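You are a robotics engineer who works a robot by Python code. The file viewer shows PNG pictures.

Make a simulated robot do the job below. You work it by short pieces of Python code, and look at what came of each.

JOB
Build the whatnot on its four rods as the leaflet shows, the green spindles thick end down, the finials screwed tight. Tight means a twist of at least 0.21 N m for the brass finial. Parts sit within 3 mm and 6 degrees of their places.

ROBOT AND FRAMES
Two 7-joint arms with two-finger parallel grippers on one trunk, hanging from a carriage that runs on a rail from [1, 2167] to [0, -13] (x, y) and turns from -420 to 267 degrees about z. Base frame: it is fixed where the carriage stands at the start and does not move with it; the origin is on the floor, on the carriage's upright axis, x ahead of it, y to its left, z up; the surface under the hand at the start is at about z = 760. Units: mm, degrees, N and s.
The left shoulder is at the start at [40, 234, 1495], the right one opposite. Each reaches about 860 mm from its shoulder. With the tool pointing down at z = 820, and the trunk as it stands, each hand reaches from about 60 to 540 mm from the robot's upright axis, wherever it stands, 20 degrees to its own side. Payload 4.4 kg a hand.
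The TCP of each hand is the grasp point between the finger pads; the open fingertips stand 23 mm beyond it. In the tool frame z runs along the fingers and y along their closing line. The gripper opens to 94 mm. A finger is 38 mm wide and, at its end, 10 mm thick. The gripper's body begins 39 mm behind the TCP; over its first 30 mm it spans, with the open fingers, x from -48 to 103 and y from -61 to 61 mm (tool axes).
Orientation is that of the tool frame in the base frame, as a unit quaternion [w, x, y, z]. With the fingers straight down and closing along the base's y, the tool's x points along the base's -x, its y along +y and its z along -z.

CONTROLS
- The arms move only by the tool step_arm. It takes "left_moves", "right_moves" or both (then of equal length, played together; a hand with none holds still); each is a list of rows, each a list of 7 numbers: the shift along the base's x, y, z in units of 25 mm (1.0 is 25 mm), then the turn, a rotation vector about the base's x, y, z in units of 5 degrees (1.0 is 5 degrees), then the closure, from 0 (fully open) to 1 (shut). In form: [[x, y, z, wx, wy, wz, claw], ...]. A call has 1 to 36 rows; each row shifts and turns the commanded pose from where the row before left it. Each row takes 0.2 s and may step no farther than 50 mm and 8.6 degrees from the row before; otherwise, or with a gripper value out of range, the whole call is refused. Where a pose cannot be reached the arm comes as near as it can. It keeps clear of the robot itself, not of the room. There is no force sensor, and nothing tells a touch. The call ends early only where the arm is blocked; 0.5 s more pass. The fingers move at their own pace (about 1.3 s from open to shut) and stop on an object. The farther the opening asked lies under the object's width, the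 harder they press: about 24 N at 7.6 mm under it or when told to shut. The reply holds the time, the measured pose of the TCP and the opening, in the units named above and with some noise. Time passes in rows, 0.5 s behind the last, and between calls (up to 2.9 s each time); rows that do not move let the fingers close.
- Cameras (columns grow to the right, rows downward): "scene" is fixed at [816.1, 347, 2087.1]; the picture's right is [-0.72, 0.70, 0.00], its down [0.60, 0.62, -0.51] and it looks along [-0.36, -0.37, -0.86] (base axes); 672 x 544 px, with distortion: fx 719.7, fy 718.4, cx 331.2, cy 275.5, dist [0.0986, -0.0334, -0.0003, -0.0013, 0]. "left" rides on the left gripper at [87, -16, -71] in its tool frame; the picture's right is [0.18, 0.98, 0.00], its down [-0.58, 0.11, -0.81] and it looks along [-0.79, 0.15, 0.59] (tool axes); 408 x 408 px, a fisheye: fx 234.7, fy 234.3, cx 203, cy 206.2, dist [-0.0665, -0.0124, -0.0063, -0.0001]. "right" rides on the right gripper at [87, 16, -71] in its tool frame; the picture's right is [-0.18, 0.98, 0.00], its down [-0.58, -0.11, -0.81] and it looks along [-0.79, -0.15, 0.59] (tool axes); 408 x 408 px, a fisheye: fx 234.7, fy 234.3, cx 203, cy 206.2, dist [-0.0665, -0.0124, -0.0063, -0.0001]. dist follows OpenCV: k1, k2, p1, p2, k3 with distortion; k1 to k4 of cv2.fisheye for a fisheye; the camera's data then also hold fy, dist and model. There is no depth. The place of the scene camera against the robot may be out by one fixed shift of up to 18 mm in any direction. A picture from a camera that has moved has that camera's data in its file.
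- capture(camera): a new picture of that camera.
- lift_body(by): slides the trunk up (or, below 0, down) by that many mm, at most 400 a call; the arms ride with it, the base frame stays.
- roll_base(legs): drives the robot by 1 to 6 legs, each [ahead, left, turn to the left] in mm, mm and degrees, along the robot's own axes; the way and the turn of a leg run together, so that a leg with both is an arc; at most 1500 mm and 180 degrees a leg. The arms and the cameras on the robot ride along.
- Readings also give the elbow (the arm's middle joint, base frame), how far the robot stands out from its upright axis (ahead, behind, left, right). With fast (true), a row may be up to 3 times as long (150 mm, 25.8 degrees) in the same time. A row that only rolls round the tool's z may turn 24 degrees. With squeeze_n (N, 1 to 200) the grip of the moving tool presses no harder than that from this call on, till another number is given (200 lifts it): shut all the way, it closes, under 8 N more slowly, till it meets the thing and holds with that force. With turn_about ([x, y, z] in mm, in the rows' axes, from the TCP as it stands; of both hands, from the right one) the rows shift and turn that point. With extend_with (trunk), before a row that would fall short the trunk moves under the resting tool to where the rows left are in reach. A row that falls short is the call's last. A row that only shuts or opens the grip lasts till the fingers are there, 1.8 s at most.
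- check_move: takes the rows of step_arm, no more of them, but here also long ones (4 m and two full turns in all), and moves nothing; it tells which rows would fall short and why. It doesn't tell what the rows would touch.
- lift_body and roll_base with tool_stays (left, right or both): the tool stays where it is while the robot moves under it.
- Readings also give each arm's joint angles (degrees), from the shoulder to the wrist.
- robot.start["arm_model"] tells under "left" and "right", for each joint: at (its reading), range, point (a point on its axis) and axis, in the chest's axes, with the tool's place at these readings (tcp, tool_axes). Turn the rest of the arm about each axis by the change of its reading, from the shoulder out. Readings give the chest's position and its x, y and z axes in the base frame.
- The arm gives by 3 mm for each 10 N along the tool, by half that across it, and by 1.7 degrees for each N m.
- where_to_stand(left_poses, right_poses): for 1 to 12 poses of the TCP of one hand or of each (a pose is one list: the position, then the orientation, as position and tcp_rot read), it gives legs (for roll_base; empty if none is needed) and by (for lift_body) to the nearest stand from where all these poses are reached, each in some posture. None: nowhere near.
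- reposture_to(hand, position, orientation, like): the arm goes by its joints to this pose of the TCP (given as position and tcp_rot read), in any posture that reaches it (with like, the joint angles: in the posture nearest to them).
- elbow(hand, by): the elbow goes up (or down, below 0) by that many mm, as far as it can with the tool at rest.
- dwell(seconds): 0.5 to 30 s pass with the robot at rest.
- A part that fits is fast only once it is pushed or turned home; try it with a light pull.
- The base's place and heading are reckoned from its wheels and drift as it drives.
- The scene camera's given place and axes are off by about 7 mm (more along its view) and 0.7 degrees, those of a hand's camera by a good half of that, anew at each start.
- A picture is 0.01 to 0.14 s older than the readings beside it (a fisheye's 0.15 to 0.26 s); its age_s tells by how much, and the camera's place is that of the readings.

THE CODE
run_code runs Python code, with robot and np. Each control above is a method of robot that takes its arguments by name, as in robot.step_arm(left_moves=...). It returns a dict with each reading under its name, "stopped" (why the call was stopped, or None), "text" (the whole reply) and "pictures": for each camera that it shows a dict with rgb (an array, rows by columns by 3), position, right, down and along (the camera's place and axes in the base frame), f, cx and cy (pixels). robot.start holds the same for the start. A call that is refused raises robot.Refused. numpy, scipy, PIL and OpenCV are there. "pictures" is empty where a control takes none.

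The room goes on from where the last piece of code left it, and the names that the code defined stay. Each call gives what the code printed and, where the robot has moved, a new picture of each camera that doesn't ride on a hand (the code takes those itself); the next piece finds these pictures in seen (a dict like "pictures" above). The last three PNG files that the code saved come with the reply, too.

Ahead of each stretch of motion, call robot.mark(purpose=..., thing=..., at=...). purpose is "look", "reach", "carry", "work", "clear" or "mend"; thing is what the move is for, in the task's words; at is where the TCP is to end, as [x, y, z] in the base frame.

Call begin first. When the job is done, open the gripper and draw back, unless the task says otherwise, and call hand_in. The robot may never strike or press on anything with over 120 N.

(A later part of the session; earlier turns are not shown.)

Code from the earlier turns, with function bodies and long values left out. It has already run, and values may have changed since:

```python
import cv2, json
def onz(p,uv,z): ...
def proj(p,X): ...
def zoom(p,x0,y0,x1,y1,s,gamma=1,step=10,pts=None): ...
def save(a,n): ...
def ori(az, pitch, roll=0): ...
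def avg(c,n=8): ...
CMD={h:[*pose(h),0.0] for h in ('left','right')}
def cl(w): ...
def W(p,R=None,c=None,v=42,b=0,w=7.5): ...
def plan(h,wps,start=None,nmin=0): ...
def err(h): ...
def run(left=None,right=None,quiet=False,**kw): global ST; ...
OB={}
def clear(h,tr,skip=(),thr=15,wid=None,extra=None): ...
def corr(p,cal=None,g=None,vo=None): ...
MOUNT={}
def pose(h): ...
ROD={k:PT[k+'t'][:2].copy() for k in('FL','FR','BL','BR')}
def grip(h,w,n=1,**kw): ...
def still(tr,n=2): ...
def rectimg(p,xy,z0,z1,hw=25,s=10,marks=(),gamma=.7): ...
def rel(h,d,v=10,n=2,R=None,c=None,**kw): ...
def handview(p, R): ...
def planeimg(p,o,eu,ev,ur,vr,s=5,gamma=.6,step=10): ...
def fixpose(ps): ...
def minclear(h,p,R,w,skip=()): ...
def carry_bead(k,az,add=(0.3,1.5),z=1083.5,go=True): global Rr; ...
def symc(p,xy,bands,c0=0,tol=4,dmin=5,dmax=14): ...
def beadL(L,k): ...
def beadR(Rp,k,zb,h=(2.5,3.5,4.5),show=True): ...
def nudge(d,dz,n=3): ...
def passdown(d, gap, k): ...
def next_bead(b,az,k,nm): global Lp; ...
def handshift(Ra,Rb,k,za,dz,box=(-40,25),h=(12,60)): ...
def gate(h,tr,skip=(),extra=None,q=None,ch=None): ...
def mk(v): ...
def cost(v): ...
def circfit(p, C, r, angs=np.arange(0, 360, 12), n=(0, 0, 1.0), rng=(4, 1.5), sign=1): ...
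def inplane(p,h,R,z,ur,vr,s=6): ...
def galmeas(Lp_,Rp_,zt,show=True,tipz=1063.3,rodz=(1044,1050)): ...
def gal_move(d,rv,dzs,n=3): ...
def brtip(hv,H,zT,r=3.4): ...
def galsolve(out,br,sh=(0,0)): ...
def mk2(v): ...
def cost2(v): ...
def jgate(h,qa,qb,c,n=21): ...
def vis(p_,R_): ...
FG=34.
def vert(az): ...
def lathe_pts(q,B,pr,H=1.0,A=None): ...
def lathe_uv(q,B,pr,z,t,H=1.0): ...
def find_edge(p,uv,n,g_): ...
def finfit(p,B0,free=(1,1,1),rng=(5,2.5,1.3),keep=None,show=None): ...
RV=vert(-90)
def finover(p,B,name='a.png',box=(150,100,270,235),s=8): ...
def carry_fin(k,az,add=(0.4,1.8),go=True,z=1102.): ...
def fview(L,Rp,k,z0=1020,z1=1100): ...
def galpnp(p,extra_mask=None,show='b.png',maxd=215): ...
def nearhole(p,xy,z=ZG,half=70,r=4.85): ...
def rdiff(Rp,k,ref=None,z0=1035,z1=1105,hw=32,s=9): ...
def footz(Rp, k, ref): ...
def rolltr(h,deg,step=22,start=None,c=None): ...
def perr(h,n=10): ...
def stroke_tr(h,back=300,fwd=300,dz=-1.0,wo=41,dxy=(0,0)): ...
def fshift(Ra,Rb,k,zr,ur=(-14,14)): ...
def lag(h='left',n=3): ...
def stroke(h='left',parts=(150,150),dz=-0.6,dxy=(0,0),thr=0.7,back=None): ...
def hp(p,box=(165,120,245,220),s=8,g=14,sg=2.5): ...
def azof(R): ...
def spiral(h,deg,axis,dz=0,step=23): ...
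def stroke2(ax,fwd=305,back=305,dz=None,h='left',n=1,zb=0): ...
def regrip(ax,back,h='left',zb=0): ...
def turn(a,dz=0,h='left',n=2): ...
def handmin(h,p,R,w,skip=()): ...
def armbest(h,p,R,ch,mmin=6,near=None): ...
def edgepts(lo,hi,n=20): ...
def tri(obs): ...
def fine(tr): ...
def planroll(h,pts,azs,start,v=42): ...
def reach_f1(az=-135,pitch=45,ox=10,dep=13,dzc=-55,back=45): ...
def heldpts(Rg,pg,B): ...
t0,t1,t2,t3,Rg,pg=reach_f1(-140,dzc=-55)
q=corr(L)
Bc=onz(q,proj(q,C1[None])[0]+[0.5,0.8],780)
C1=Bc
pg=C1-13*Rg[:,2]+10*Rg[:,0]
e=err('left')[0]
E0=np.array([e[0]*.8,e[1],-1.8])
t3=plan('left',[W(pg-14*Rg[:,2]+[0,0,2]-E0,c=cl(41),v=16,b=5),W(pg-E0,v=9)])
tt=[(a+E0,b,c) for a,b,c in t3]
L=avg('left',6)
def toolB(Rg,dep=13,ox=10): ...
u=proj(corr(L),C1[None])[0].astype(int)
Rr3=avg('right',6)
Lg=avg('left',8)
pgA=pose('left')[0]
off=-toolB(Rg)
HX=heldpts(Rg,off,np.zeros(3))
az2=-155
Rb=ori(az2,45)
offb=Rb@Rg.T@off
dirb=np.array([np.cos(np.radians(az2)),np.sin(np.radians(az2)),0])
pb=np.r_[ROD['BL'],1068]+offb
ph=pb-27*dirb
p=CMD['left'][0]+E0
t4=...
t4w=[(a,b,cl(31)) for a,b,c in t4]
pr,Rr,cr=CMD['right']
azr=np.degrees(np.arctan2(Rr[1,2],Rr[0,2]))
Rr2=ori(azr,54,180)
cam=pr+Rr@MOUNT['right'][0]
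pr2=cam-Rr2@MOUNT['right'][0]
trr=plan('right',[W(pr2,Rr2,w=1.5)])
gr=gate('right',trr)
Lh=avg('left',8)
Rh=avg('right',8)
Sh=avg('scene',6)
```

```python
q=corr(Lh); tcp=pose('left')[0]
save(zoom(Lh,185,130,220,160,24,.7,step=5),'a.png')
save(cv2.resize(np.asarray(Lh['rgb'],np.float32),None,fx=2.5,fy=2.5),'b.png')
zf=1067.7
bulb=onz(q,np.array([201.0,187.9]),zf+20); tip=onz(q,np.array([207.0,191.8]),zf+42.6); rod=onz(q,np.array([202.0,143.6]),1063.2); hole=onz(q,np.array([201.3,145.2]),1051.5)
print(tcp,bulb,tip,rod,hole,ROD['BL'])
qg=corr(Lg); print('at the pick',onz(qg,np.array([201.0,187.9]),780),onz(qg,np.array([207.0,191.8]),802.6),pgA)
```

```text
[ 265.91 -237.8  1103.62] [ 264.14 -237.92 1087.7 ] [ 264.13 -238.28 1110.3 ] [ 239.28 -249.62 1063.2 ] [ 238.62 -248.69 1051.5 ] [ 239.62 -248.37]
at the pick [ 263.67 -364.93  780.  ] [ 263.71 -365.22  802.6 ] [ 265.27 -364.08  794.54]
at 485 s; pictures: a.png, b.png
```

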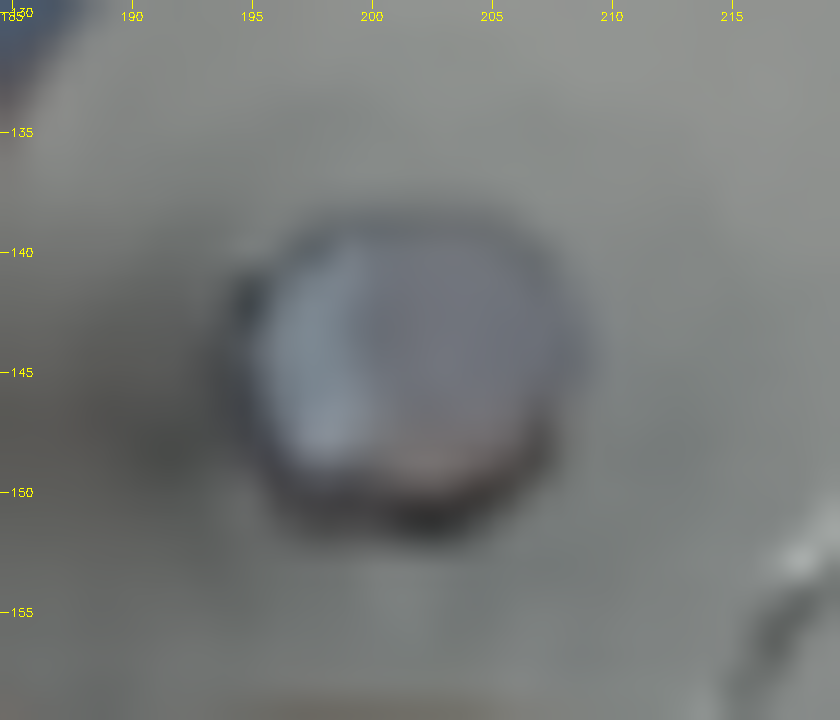

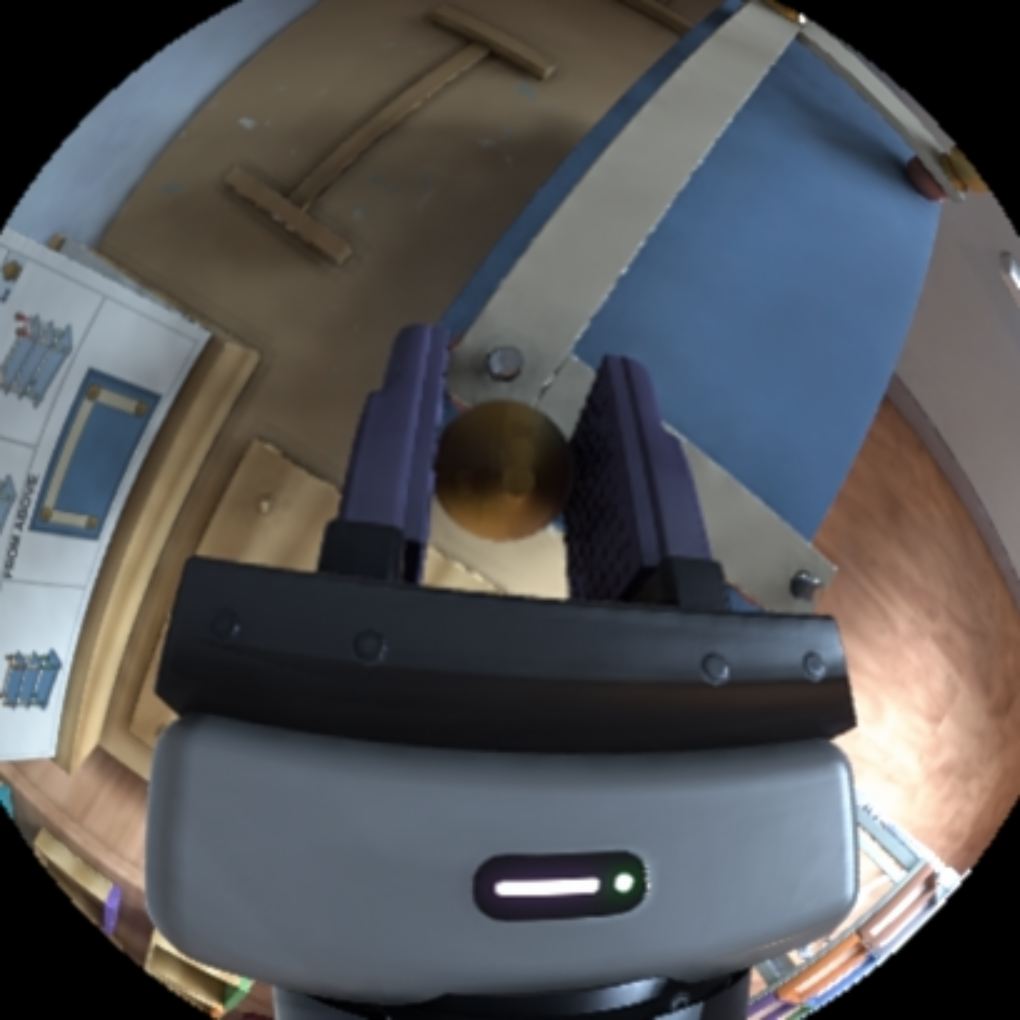

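```python
rod=onz(q,np.array([203.5,143.9]),1063.2); print(rod)
rodL=(rod[:2]+hole[:2])/2; footL=bulb[:2]+(bulb[:2]-tip[:2])*.5; dsh=rodL-footL; print(dsh)
def lines(z,x=None,y=None,r=(-280,-90)):
    t=np.arange(r[0],r[1],2.); return np.c_[np.full(len(t),x),t,np.full(len(t),z)] if x is not None else np.c_[t,np.full(len(t),y),np.full(len(t),z)]
Ls=np.vstack([lines(1051.5,x=253.5,r=(-263,-103)),lines(1051.5,x=224.5,r=(-234,-103)),lines(1051.5,y=-263,r=(100,254)),lines(1051.5,y=-234,r=(100,254)),lines(1014,x=270,r=(-272,-95)),lines(1014,y=-272,r=(100,270))])
q2=dict(q); q2['position']=q['position']+np.r_[dsh,-2]
save(np.hstack([zoom(Lh,150,100,340,260,4,.7,pts=proj(q,Ls)),zoom(Lh,150,100,340,260,4,.7,pts=proj(q2,Ls))]),'a.png')
save(planeimg(Lh,[0,0,1051.5],[1,0,0],[0,1,0],(190,290),(-100,-290),s=6),'b.png')
```

```text
[ 238.89 -248.68 1063.2 ]
[-25.39 -10.94]
at 485 s; pictures: a.png, b.png
```

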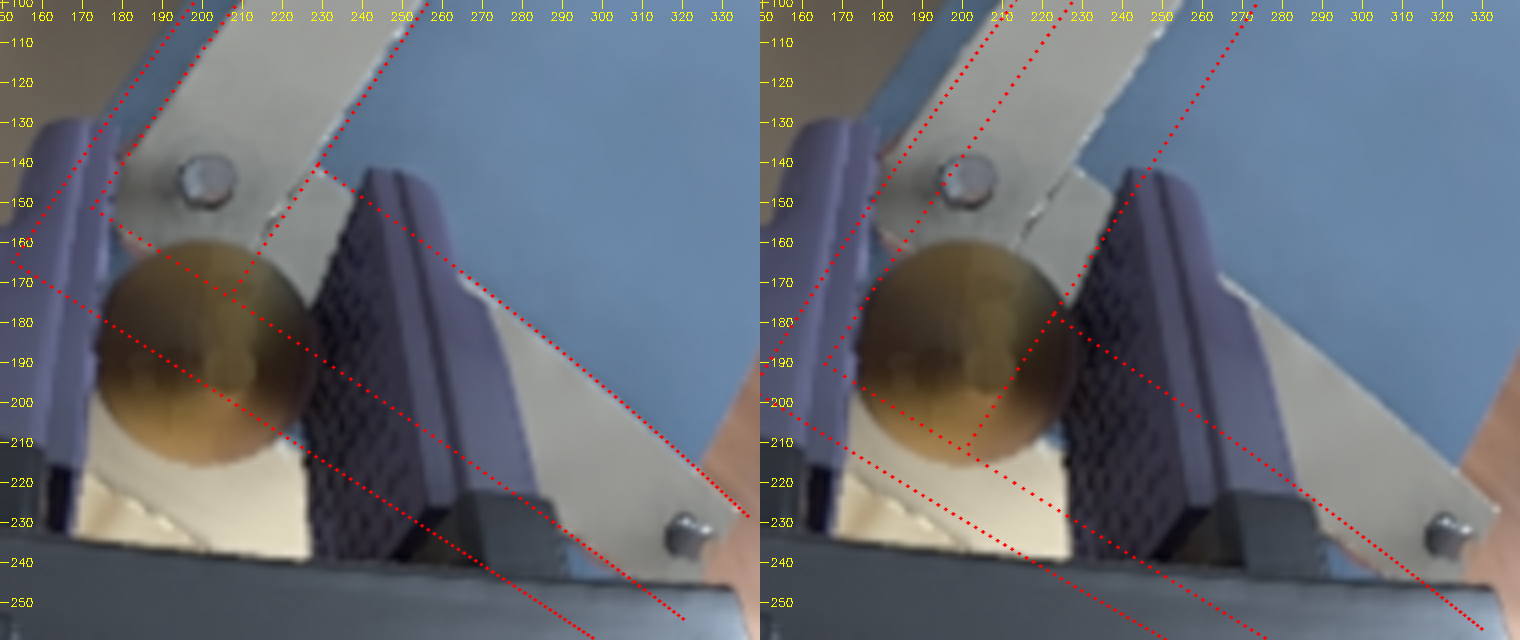

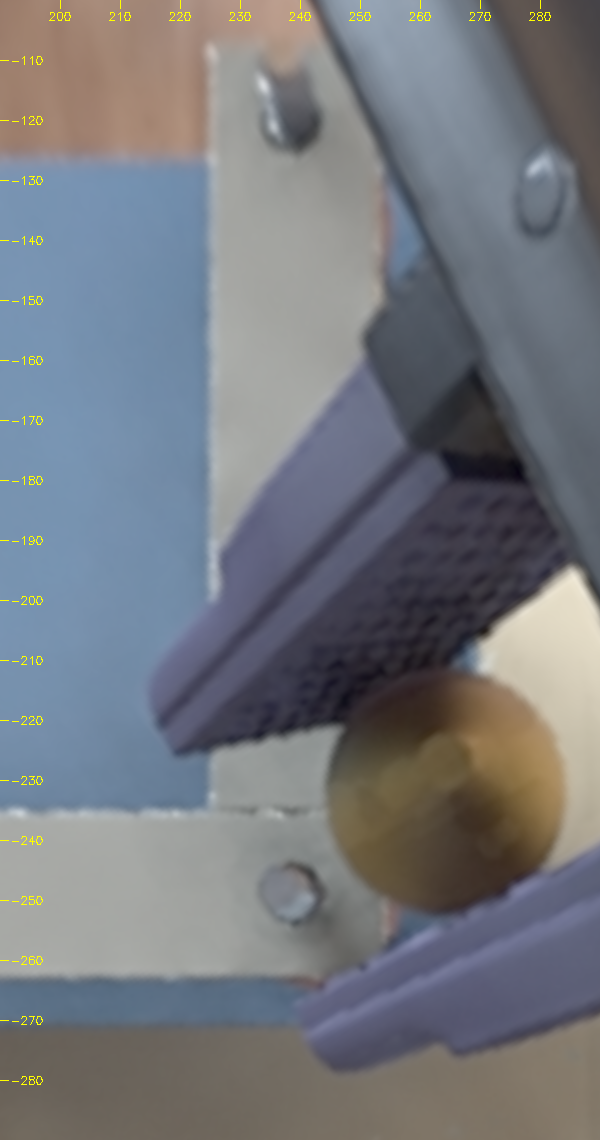

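```python
def edge1(p,axis,pos,span,z=1051.5,w=4):
    qq=corr(p); s=np.arange(pos-w,pos+w,.1); t=np.arange(span[0],span[1],.5); S_,T_=np.meshgrid(s,t)
    X=np.stack([S_,T_,np.full_like(S_,z)] if axis==0 else [T_,S_,np.full_like(S_,z)],-1)
    uv=proj(qq,X.reshape(-1,3)).reshape(*S_.shape,2).astype(np.float32); a=cv2.remap(np.asarray(p['rgb'],np.float32),uv[...,0],uv[...,1],cv2.INTER_CUBIC).mean(0)
    c=a[:,0]-a[:,2]*.9; g=np.abs(np.gradient(cv2.GaussianBlur(c[None],(0,0),4)[0])); i=g[5:-5].argmax()+5; return round(s[i],2)
print('ref',edge1(Lh,1,-263,(170,215)),edge1(Lh,1,-235,(170,215)),edge1(Lh,0,225,(-150,-130)),edge1(Lh,0,253,(-142,-134)))
rel('left',[dsh[0],dsh[1],-1.8],v=9,n=3)
Lk=avg('left',8); Rk=avg('right',8); qk=corr(Lk); tk=pose('left')[0]; print(tk-tcp)
zf2=zf+(tk-tcp)[2]; bk=onz(qk,np.array([201.0,187.9]),zf2+20); print('foot',bk[:2]+footL-bulb[:2],zf2)
print('now',edge1(Lk,1,-263,(170,215)),edge1(Lk,1,-235,(170,205)),edge1(Lk,0,225,(-150,-130)),edge1(Lk,0,253,(-232,-222)))
save(np.hstack([planeimg(x,[0,0,1051.5],[1,0,0],[0,1,0],(190,280),(-115,-285),s=6) for x in (Lh,Lk)]),'a.png')
save(np.hstack([rectimg(x,ROD['BL'],1030,1115,hw=35,s=8) for x in fixpose([Rh,Rk])]),'b.png')
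```

```text
ref -263.0 -235.1 225.0 255.3
left 8 rows [241.6, -247.8, 1100.9] err [-0.69 -4.23 -2.02] [0.56 0.08 0.34] w 31.1 q [91.8, 48.7, -98.9, 105.3, 111.1, -41.7, 149.0] el [549.0, 54.1, 1261.0] chest 1256.2 t 486.3
[-25.24 -10.27  -1.37]
foot [ 238.87 -248.01] 1066.326366461472
now -262.9 -234.7 223.7 251.9
at 486 s; pictures: scene, a.png, b.png
```

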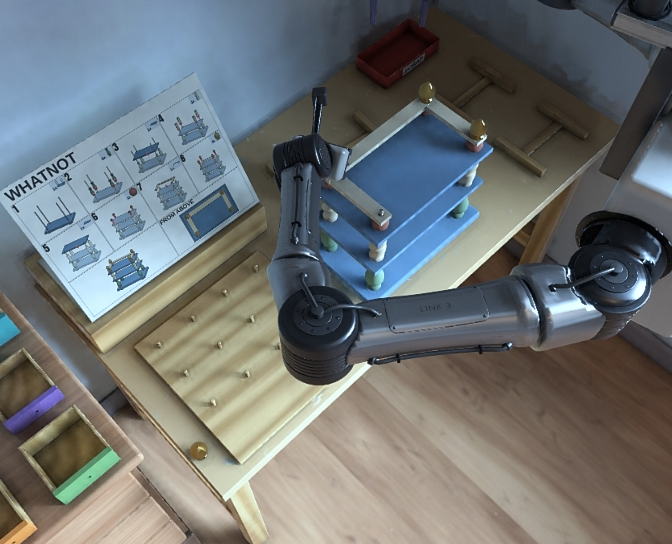

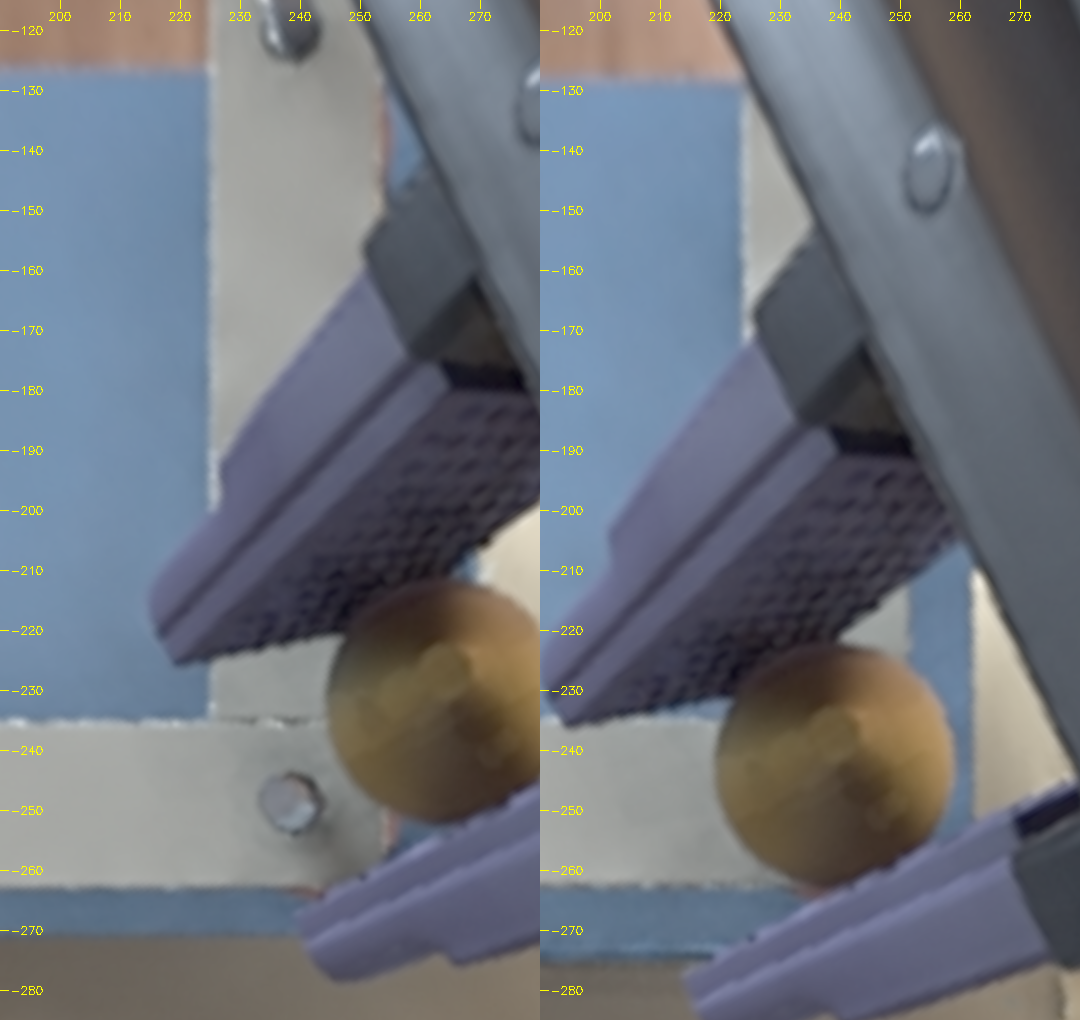

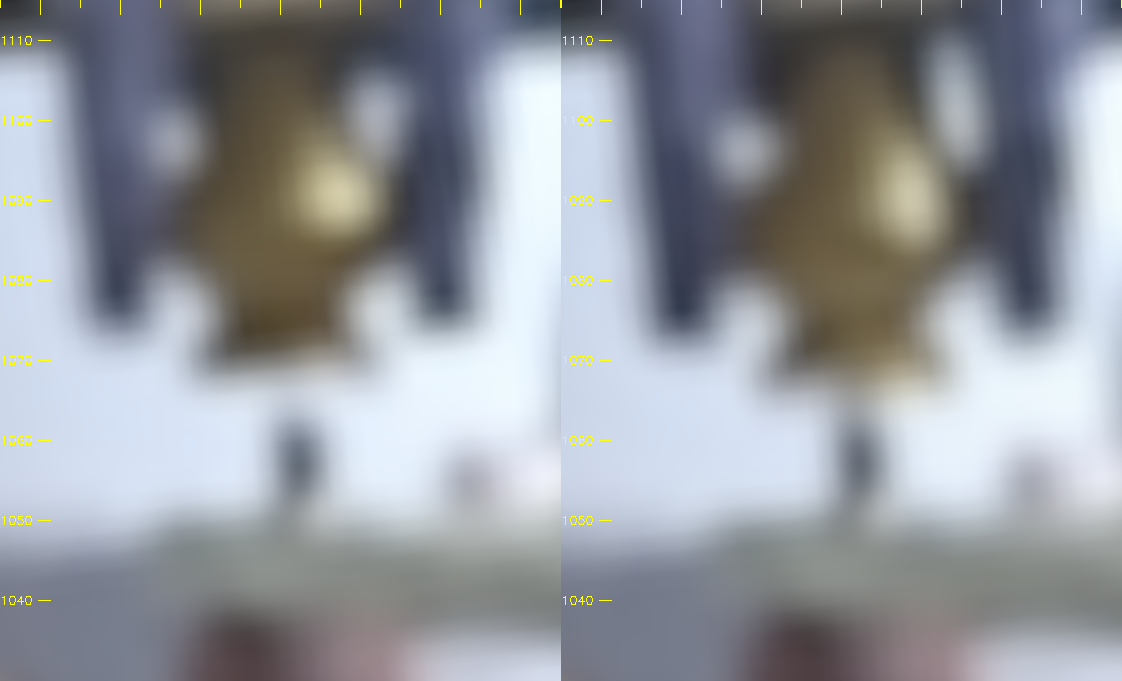

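```python
def blmeas():
    Lk=avg('left',8); qk=corr(Lk); tk=pose('left')[0]; z2=zf+(tk-tcp)[2]; bk=onz(qk,np.array([201.0,187.9]),z2+20); foot=bk[:2]+footL-bulb[:2]
    ey=(edge1(Lk,1,-263,(170,215))+263+edge1(Lk,1,-235,(170,192))+235.1)/2; ex=(edge1(Lk,0,225,(-150,-132))-225+edge1(Lk,0,253,(-222,-217))-253.25)/2
    need=rodL+[ex,ey]-foot; print('need',need,'foot z',z2,'edges',ex,ey); return need,Lk
print(blmeas()[0])
nudge((-1.2,-0.2),[-0.5],3)
need,Lk=blmeas(); Rk2=avg('right',6)
if np.hypot(*need)<0.6:
    nudge(need*.5,[-2.5,-5],2); e=err('left')[0]; blmeas(); Rk2=avg('right',6)
save(np.hstack([rectimg(x,ROD['BL'],1030,1115,hw=35,s=8) for x in fixpose([Rk,Rk2])]),'b.png')
```

```text
need [-1.55 -0.38] foot z 1066.326366461472 edges -1.4250000000000114 0.30000000000001137
[-1.55 -0.38]
left 4 rows [240.3, -247.1, 1101.3] err [-0.35 -2.74 -1.14] [0.51 0.01 0.32] w 31.1 q [91.8, 48.6, -98.9, 105.4, 110.9, -41.5, 149.3] el [549.0, 54.1, 1261.0] chest 1256.2 t 487.2
need [-0.05 -0.47] foot z 1066.7118562596766 edges -0.7749999999999915 1.5
left 4 rows [240.9, -248.2, 1096.3] err [-0.96 -4.27 -3.54] [0.53 0.03 0.34] w 31.1 q [91.2, 48.5, -99.1, 105.2, 110.6, -41.1, 149.0] el [546.6, 49.3, 1255.5] chest 1256.2 t 488.1
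need [-0.37 -0.05] foot z 1059.3118578736994 edges -1.7249999999999943 0.15000000000000568
at 488 s; pictures: scene, b.png
```

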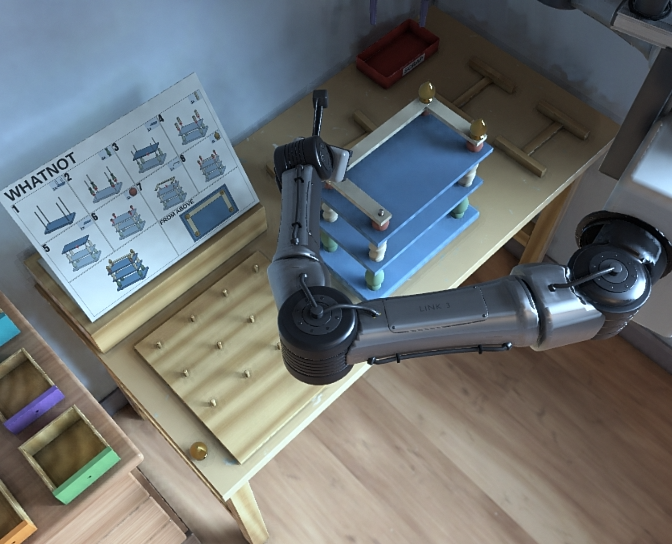

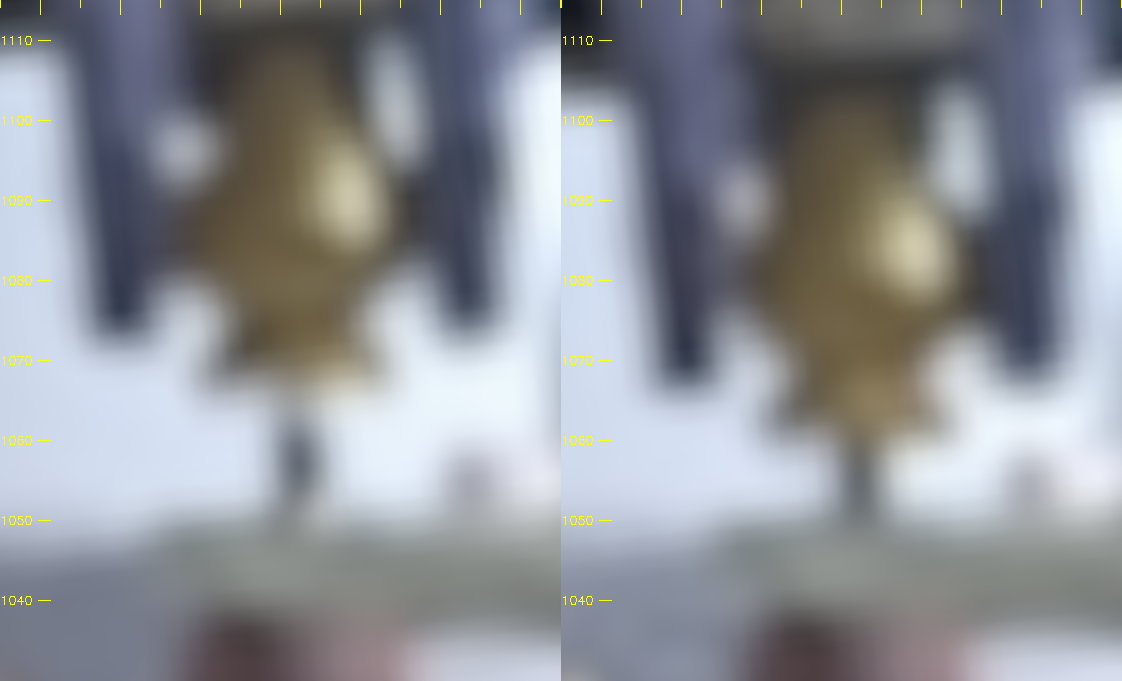

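```python
nudge((-0.15,0),[-2.5,-5],2)
need,Lk=blmeas(); Rk3=avg('right',6)
save(np.hstack([rectimg(x,ROD['BL'],1030,1115,hw=35,s=8) for x in fixpose([Rk2,Rk3])]),'b.png')
print('finial',fshift(Rk2,Rk3,'BL',(1060,1105),(-25,25)),'gallery',fshift(Rk2,Rk3,'BL',(1025,1049),(-25,25)))
p,R,c=CMD['left']; AXB=ROD['BL']+[0.3,3.4]
for az in (10,18,25):
    t5=plan('left',[W(np.r_[AXB,1091.5],vert(az),w=7)],start=(p,R,cl(42))); print(az,gate('left',[(a+[-.5,-3.5,-2.3],b,c_) for a,b,c_ in t5],skip=('BL',)))
    t6=rolltr('left',-305,start=t5[-1],step=23); print('   ',gate('left',t5+t6,skip=('BL',)))
```

```text
left 4 rows [240.1, -248.7, 1091.6] err [-0.01 -3.96 -1.15] [ 0.48 -0.13  0.37] w 31.1 q [90.9, 48.3, -99.2, 105.1, 110.3, -40.9, 148.9] el [548.5, 48.7, 1254.1] chest 1256.2 t 489.0
need [-0.41 -0.41] foot z 1056.7017799953483 edges -0.9250000000000114 0.0999999999999801
finial (np.float32(0.29), np.float32(-4.07), 0.969) gallery (np.float32(-0.37), np.float32(-0.16), 0.99)
10 {'n': 8, 'hand': (8, 'galL', 'fing'), 'arm': (137, 'galL', 'fore'), 'mg': [65, 53, 35, 39, 55, 41, 20], 'short': False, 'q': [105.1, 30.0, -112.1, 97.2, 101.6, -74.4, 151.0], 'el': [465.0, -26.0, 1333.0]}
    {'n': 23, 'hand': (10, 'galL', 'fing'), 'arm': (140, 'galL', 'fore'), 'mg': [65, 53, 35, 38, 55, 32, 20], 'short': False, 'q': [96.4, 32.6, -99.4, 98.1, 94.6, -83.4, -152.3], 'el': [478.0, -24.0, 1288.0]}
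18 {'n': 8, 'hand': (8, 'galL', 'fing'), 'arm': (137, 'galL', 'fore'), 'mg': [64, 53, 34, 39, 55, 41, 13], 'short': False, 'q': [105.6, 29.8, -112.9, 97.2, 102.0, -73.8, 158.9], 'el': [464.0, -26.0, 1336.0]}
    {'n': 23, 'hand': (10, 'galL', 'fing'), 'arm': (140, 'galL', 'fore'), 'mg': [64, 53, 34, 38, 55, 32, 13], 'short': False, 'q': [96.6, 32.6, -99.6, 98.1, 94.7, -83.2, -144.3], 'el': [478.0, -24.0, 1289.0]}
25 {'n': 8, 'hand': (8, 'galL', 'fing'), 'arm': (137, 'galL', 'fore'), 'mg': [64, 53, 33, 39, 55, 42, 6], 'short': False, 'q': [106.0, 29.7, -113.5, 97.2, 102.4, -73.3, 165.8], 'el': [463.0, -26.0, 1338.0]}
    {'n': 23, 'hand': (11, 'galL', 'fing'), 'arm': (139, 'galL', 'fore'), 'mg': [64, 53, 34, 38, 56, 32, 6], 'short': False, 'q': [96.8, 32.5, -99.9, 98.1, 94.8, -83.0, -137.4], 'el': [478.0, -24.0, 1290.0]}
at 489 s; pictures: scene, b.png
```

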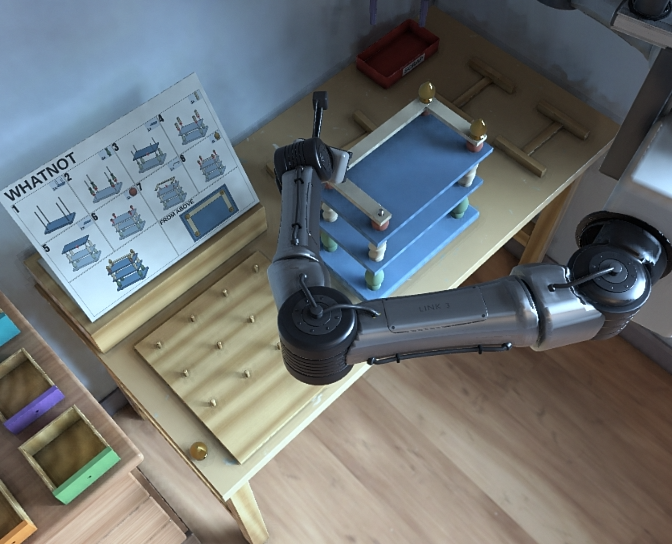

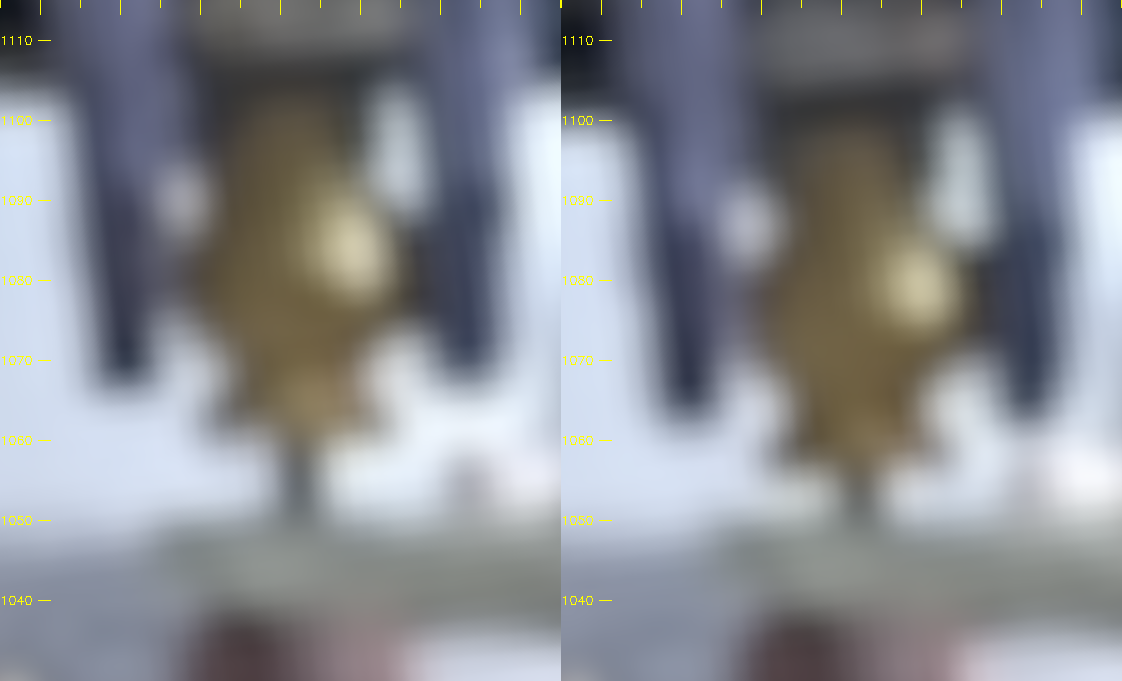

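```python
robot.mark(purpose='reach',thing='brass finial on the back left rod, upright grip for screwing',at=[*AXB,1092])
p,R,c=CMD['left']; t5=[(p,R,cl(45))]; t5+=plan('left',[W(np.r_[AXB,1092.],vert(12),w=7)],start=t5[0])
run(left=still(t5,2))
L=avg('left',6); Rk4=avg('right',6); print(pose('left')[0])
finover(handview(L,RV),[0,0,-FG])
save(np.hstack([rectimg(x,ROD['BL'],1030,1115,hw=35,s=8) for x in fixpose([Rk3,Rk4])]),'b.png')
```

```text
left 11 rows [240.3, -250.0, 1089.0] err [ 0.84 -3.34 -2.09] [-0.03 -0.37  0.53] w 45.1 q [105.6, 29.7, -113.1, 97.3, 101.7, -73.9, 153.6] el [465.0, -26.5, 1340.0] chest 1257.1 t 491.8
[ 240.76 -248.31 1089.91]
at 492 s; pictures: scene, a.png, b.png
```

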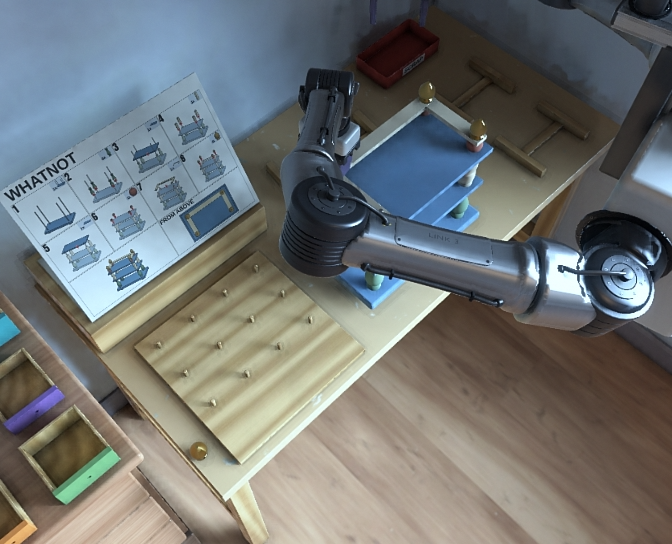

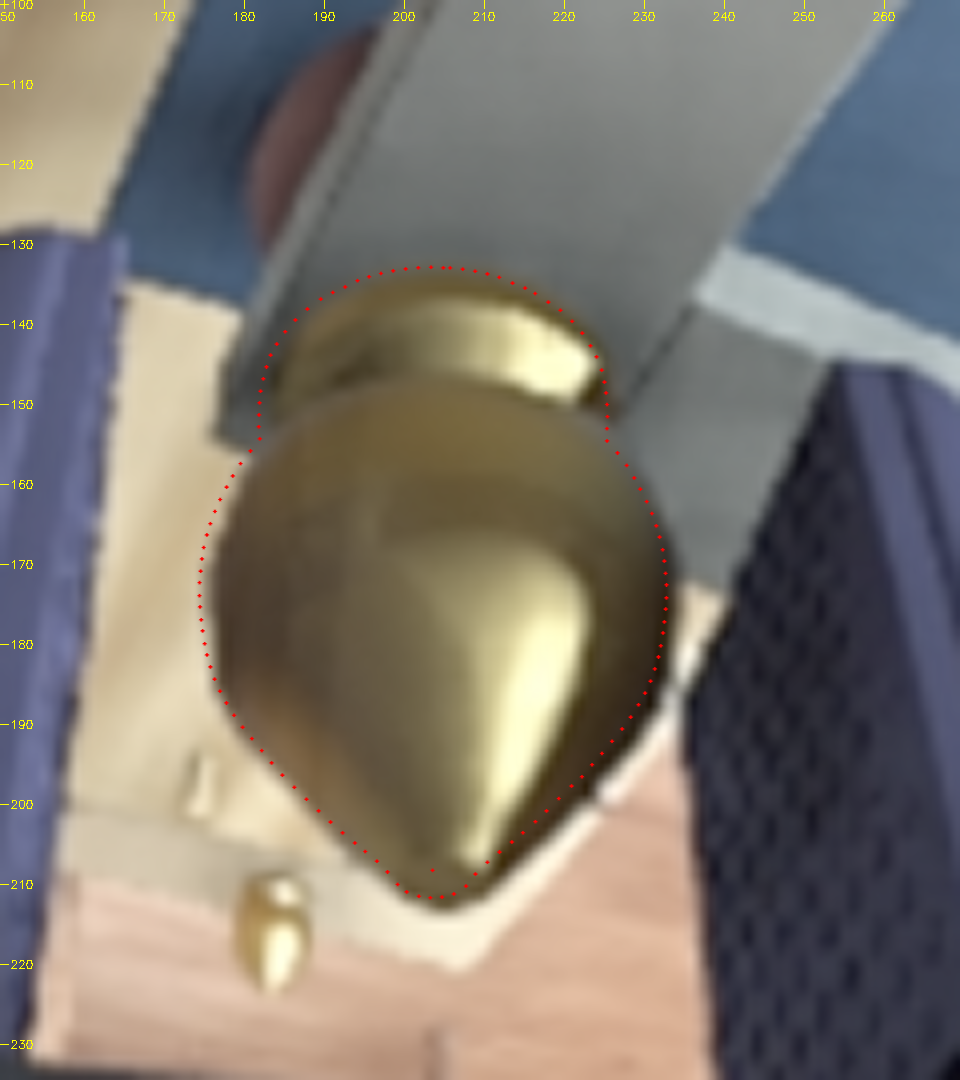

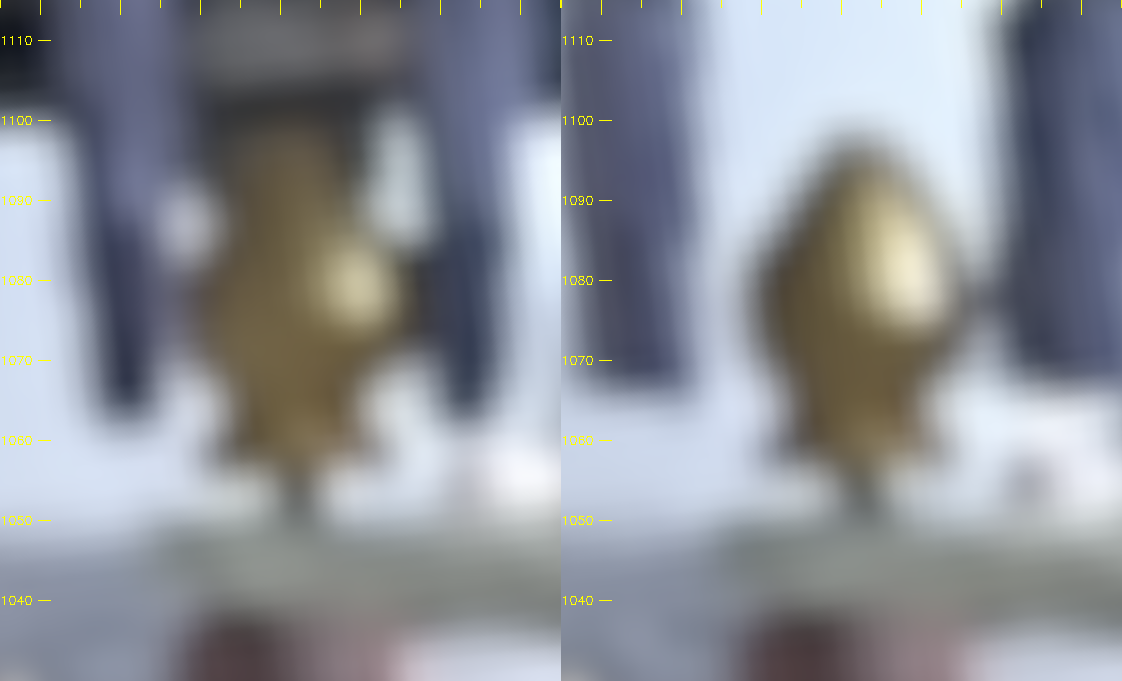

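```python
p,R,c=CMD['left']; AXB=(p+0.5*R[:,1])[:2]; print(AXB)
robot.mark(purpose='work',thing='screw the brass finial onto the back left rod',at=[*AXB,1086])
p1=np.r_[AXB,p[2]]; tr=[(p1,R,cl(45)),(p1,R,cl(10)),(p1-[0,0,1.3],R,cl(10))]; f=rolltr('left',-305,start=tr[-1],step=23); m=len(f)
tr+=[(p1-[0,0,1.3+1.0*(i+1)/m],t[1],t[2]) for i,t in enumerate(f)]
g=gate('left',tr,skip=('BL',)); print(g); assert g['hand'][0]>7 and not g['short']
run(left=still(tr,1)); LA=avg('left',4); RA=avg('right',6)
save(np.hstack([rectimg(x,ROD['BL'],1030,1115,hw=35,s=8) for x in fixpose([Rk4,RA])]),'b.png')
finover(handview(LA,RV),[0,0,-FG])
```

```text
[ 239.81 -244.48]
{'n': 18, 'hand': (14, 'galL', 'fing'), 'arm': (147, 'BL', 'fore'), 'mg': [64, 53, 34, 46, 62, 32, 19], 'short': False, 'q': [96.6, 32.6, -100.0, 98.3, 94.6, -82.8, -150.2], 'el': [479.0, -24.0, 1290.0]}
left 19 rows [240.3, -246.6, 1088.7] err [ 0.02 -4.22 -0.75] [ 0.1  -0.31  0.28] w 30.7 q [97.6, 31.9, -101.0, 97.3, 95.6, -82.6, -150.4] el [474.2, -26.7, 1288.0] chest 1253.4 t 496.4
at 496 s; pictures: scene, b.png, a.png
```

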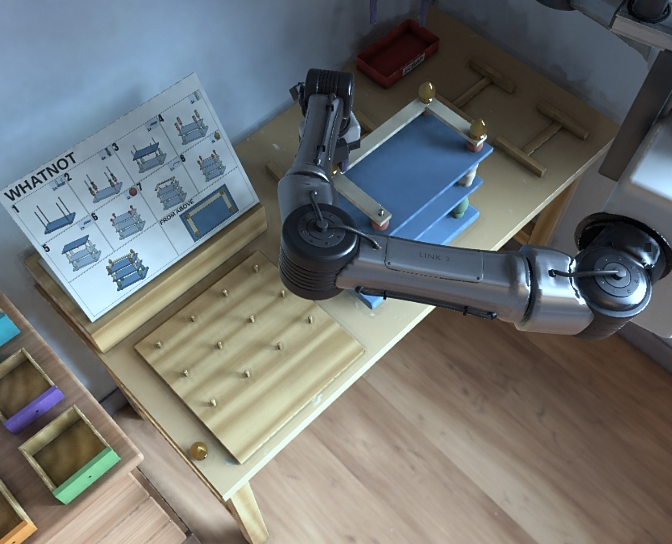

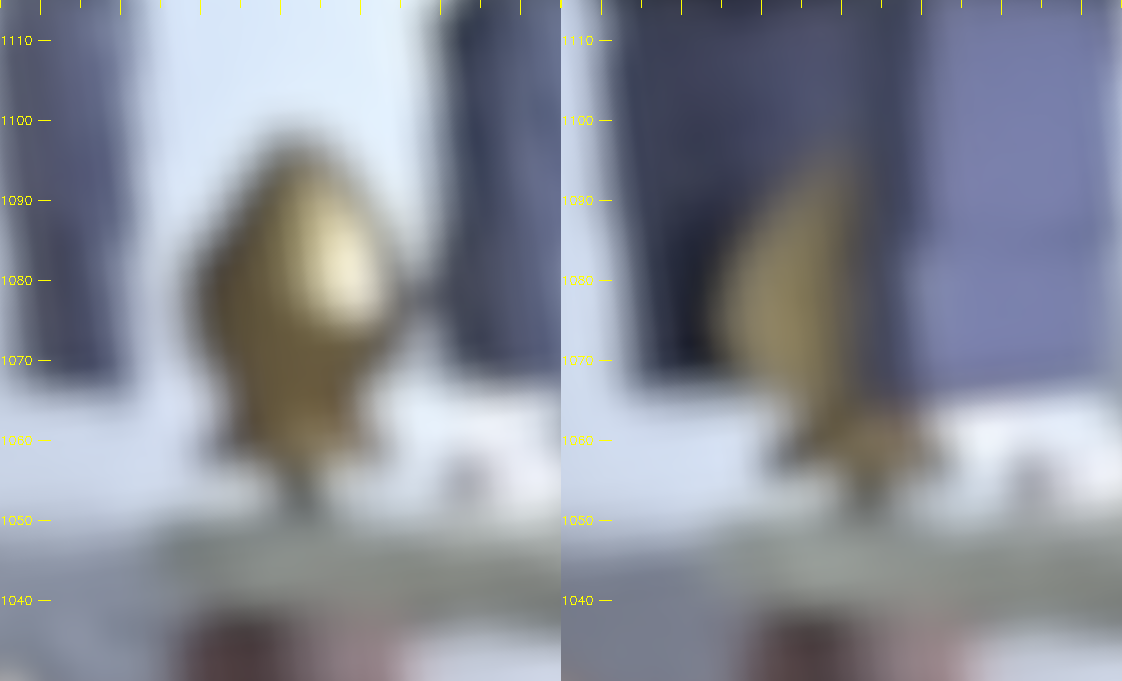

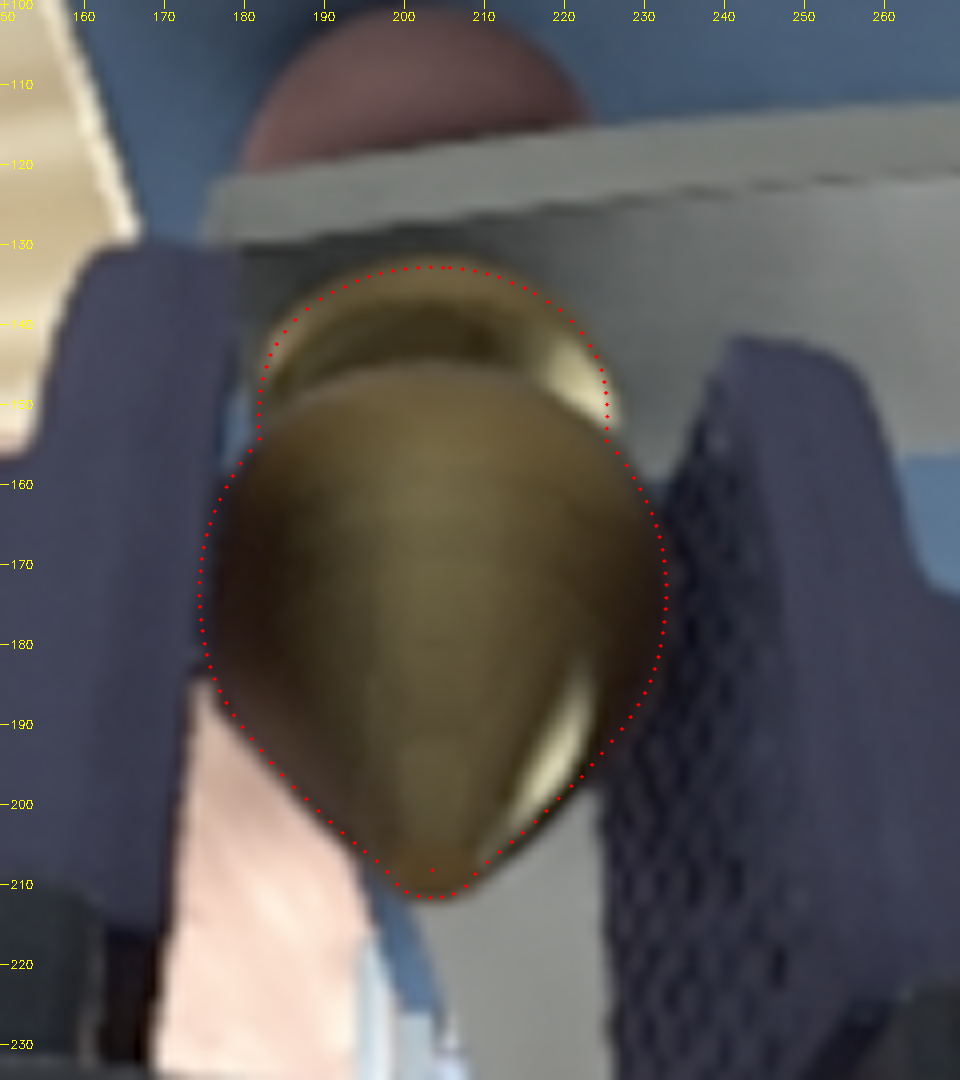

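```python
pics=[];rp=[]
for i in range(3):
    stroke2(AXB,n=2); e=err('left'); pics.append(avg('left',4)); rp.append(avg('right',6)); print(pose('left')[0])
save(np.hstack([zoom(x,165,100,245,225,4,.6) for x in [LA]+pics]),'a.png')
save(np.hstack([rectimg(x,ROD['BL'],1035,1105,hw=22,s=7) for x in fixpose([RA]+rp)]),'b.png')
```

```text
left 34 rows [238.3, -248.5, 1084.6] err [-0.27 -4.74 -3.  ] [0.1  0.06 0.23] w 30.8 q [96.9, 32.1, -100.6, 97.3, 95.1, -82.6, -150.6] el [477.5, -22.9, 1287.6] chest 1253.7 t 504.8
[ 239.55 -249.22 1085.43]
left 34 rows [240.1, -247.9, 1083.6] err [ 0.18 -3.31 -3.52] [ 0.2  -0.11 -0.05] w 31.4 q [96.9, 32.0, -101.0, 97.2, 95.0, -82.3, -150.7] el [475.3, -24.8, 1287.4] chest 1253.6 t 513.0
[ 239.99 -247.79 1083.64]
left 34 rows [239.4, -248.1, 1080.7] err [-1.03 -3.84 -4.01] [ 0.1  -0.05  0.23] w 31.4 q [96.1, 32.1, -100.8, 97.3, 94.2, -82.1, -150.4] el [478.7, -29.2, 1284.5] chest 1256.5 t 521.2
[ 238.78 -248.32 1081.87]
at 521 s; pictures: scene, a.png, b.png
```

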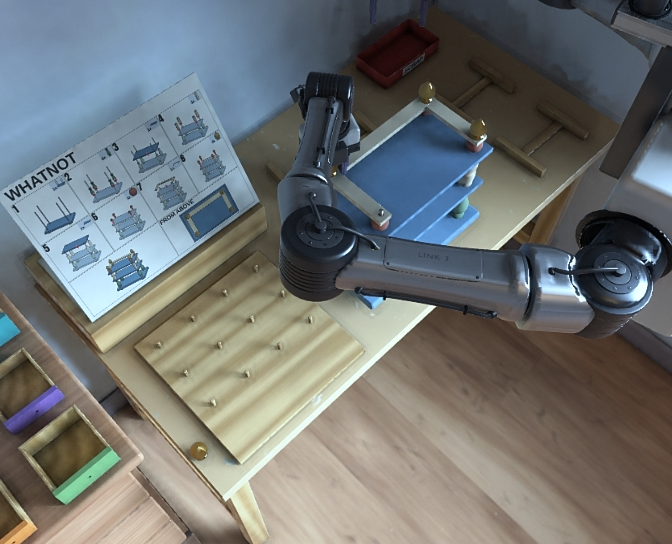

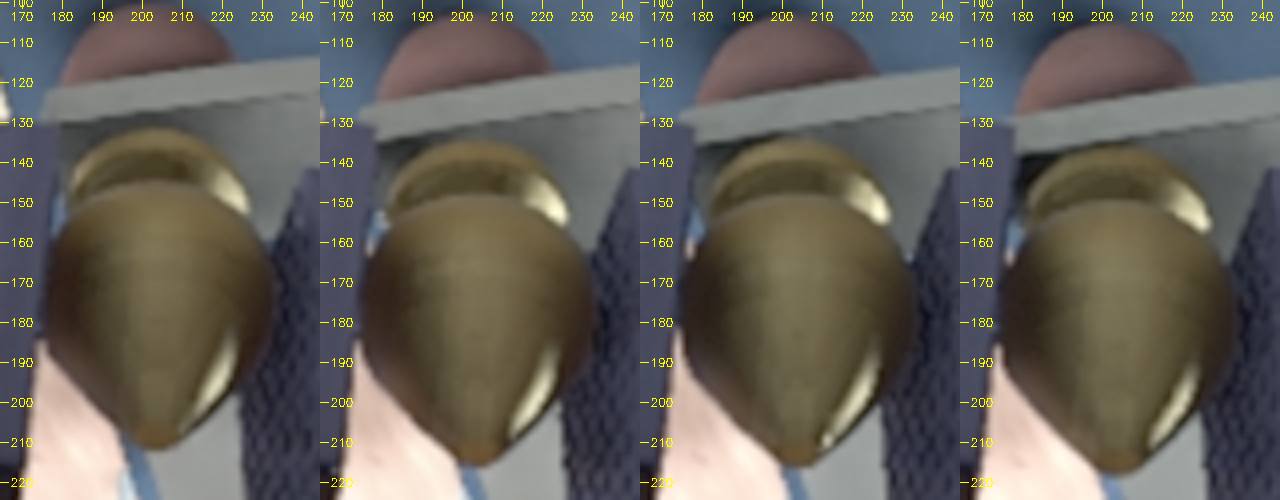

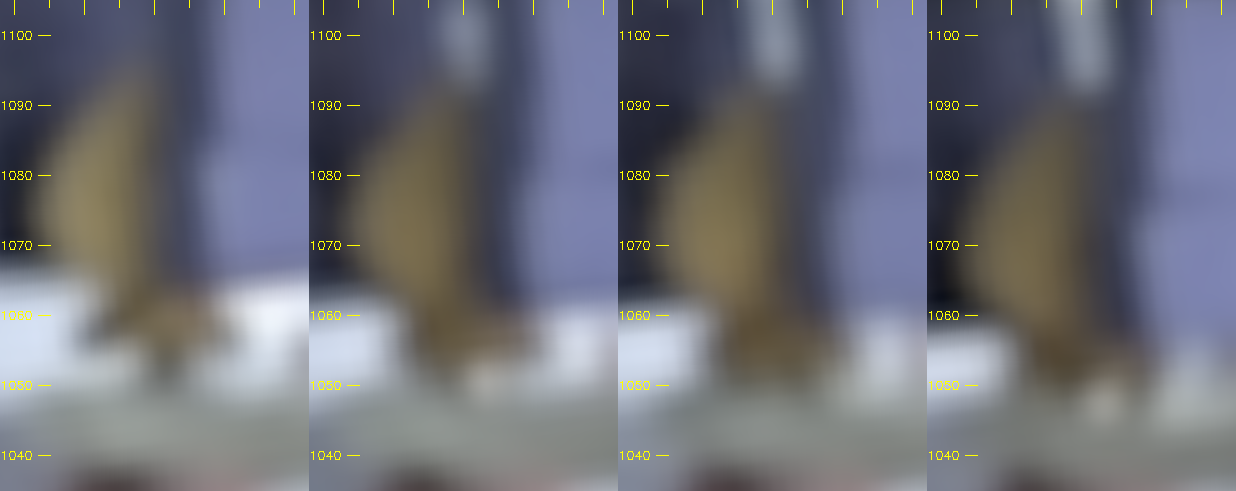

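```python
b0=regrip(AXB,305,zb=1.5)
log=[]
for a in (165,65,37,22,16):
    log.append(turn(a,dz=-0.6 if a>100 else 0))
LB=avg('left',4); RB=avg('right',6)
save(np.hstack([zoom(x,165,100,245,225,6,.6) for x in [pics[-1],LB]]),'a.png')
save(np.hstack([rectimg(x,ROD['BL'],1035,1105,hw=22,s=9) for x in fixpose([rp[-1],RB])]),'b.png')
```

```text
gripped (array([-1.18, -3.49, -3.68]), array([-0.13, -0.2 ,  0.57])) 30.8 154.0
turned 165 (array([ 0.77, -2.31, -4.23]), array([0.14, 0.15, 0.23])) 30.8 -10.8
turned 65 (array([-0.3 , -4.07, -3.83]), array([0.2 , 0.09, 0.45])) 30.8 -75.3
turned 37 (array([-2.34, -4.1 , -4.53]), array([ 0.07, -0.06,  0.88])) 30.5 -111.8
turned 22 (array([-0.01, -4.42, -5.48]), array([-0.01,  0.15,  0.32])) 30.9 -134.4
turned 16 (array([-0.78, -3.49, -3.85]), array([ 0.02, -0.  ,  1.03])) 30.7 -149.7
at 533 s; pictures: scene, a.png, b.png
```

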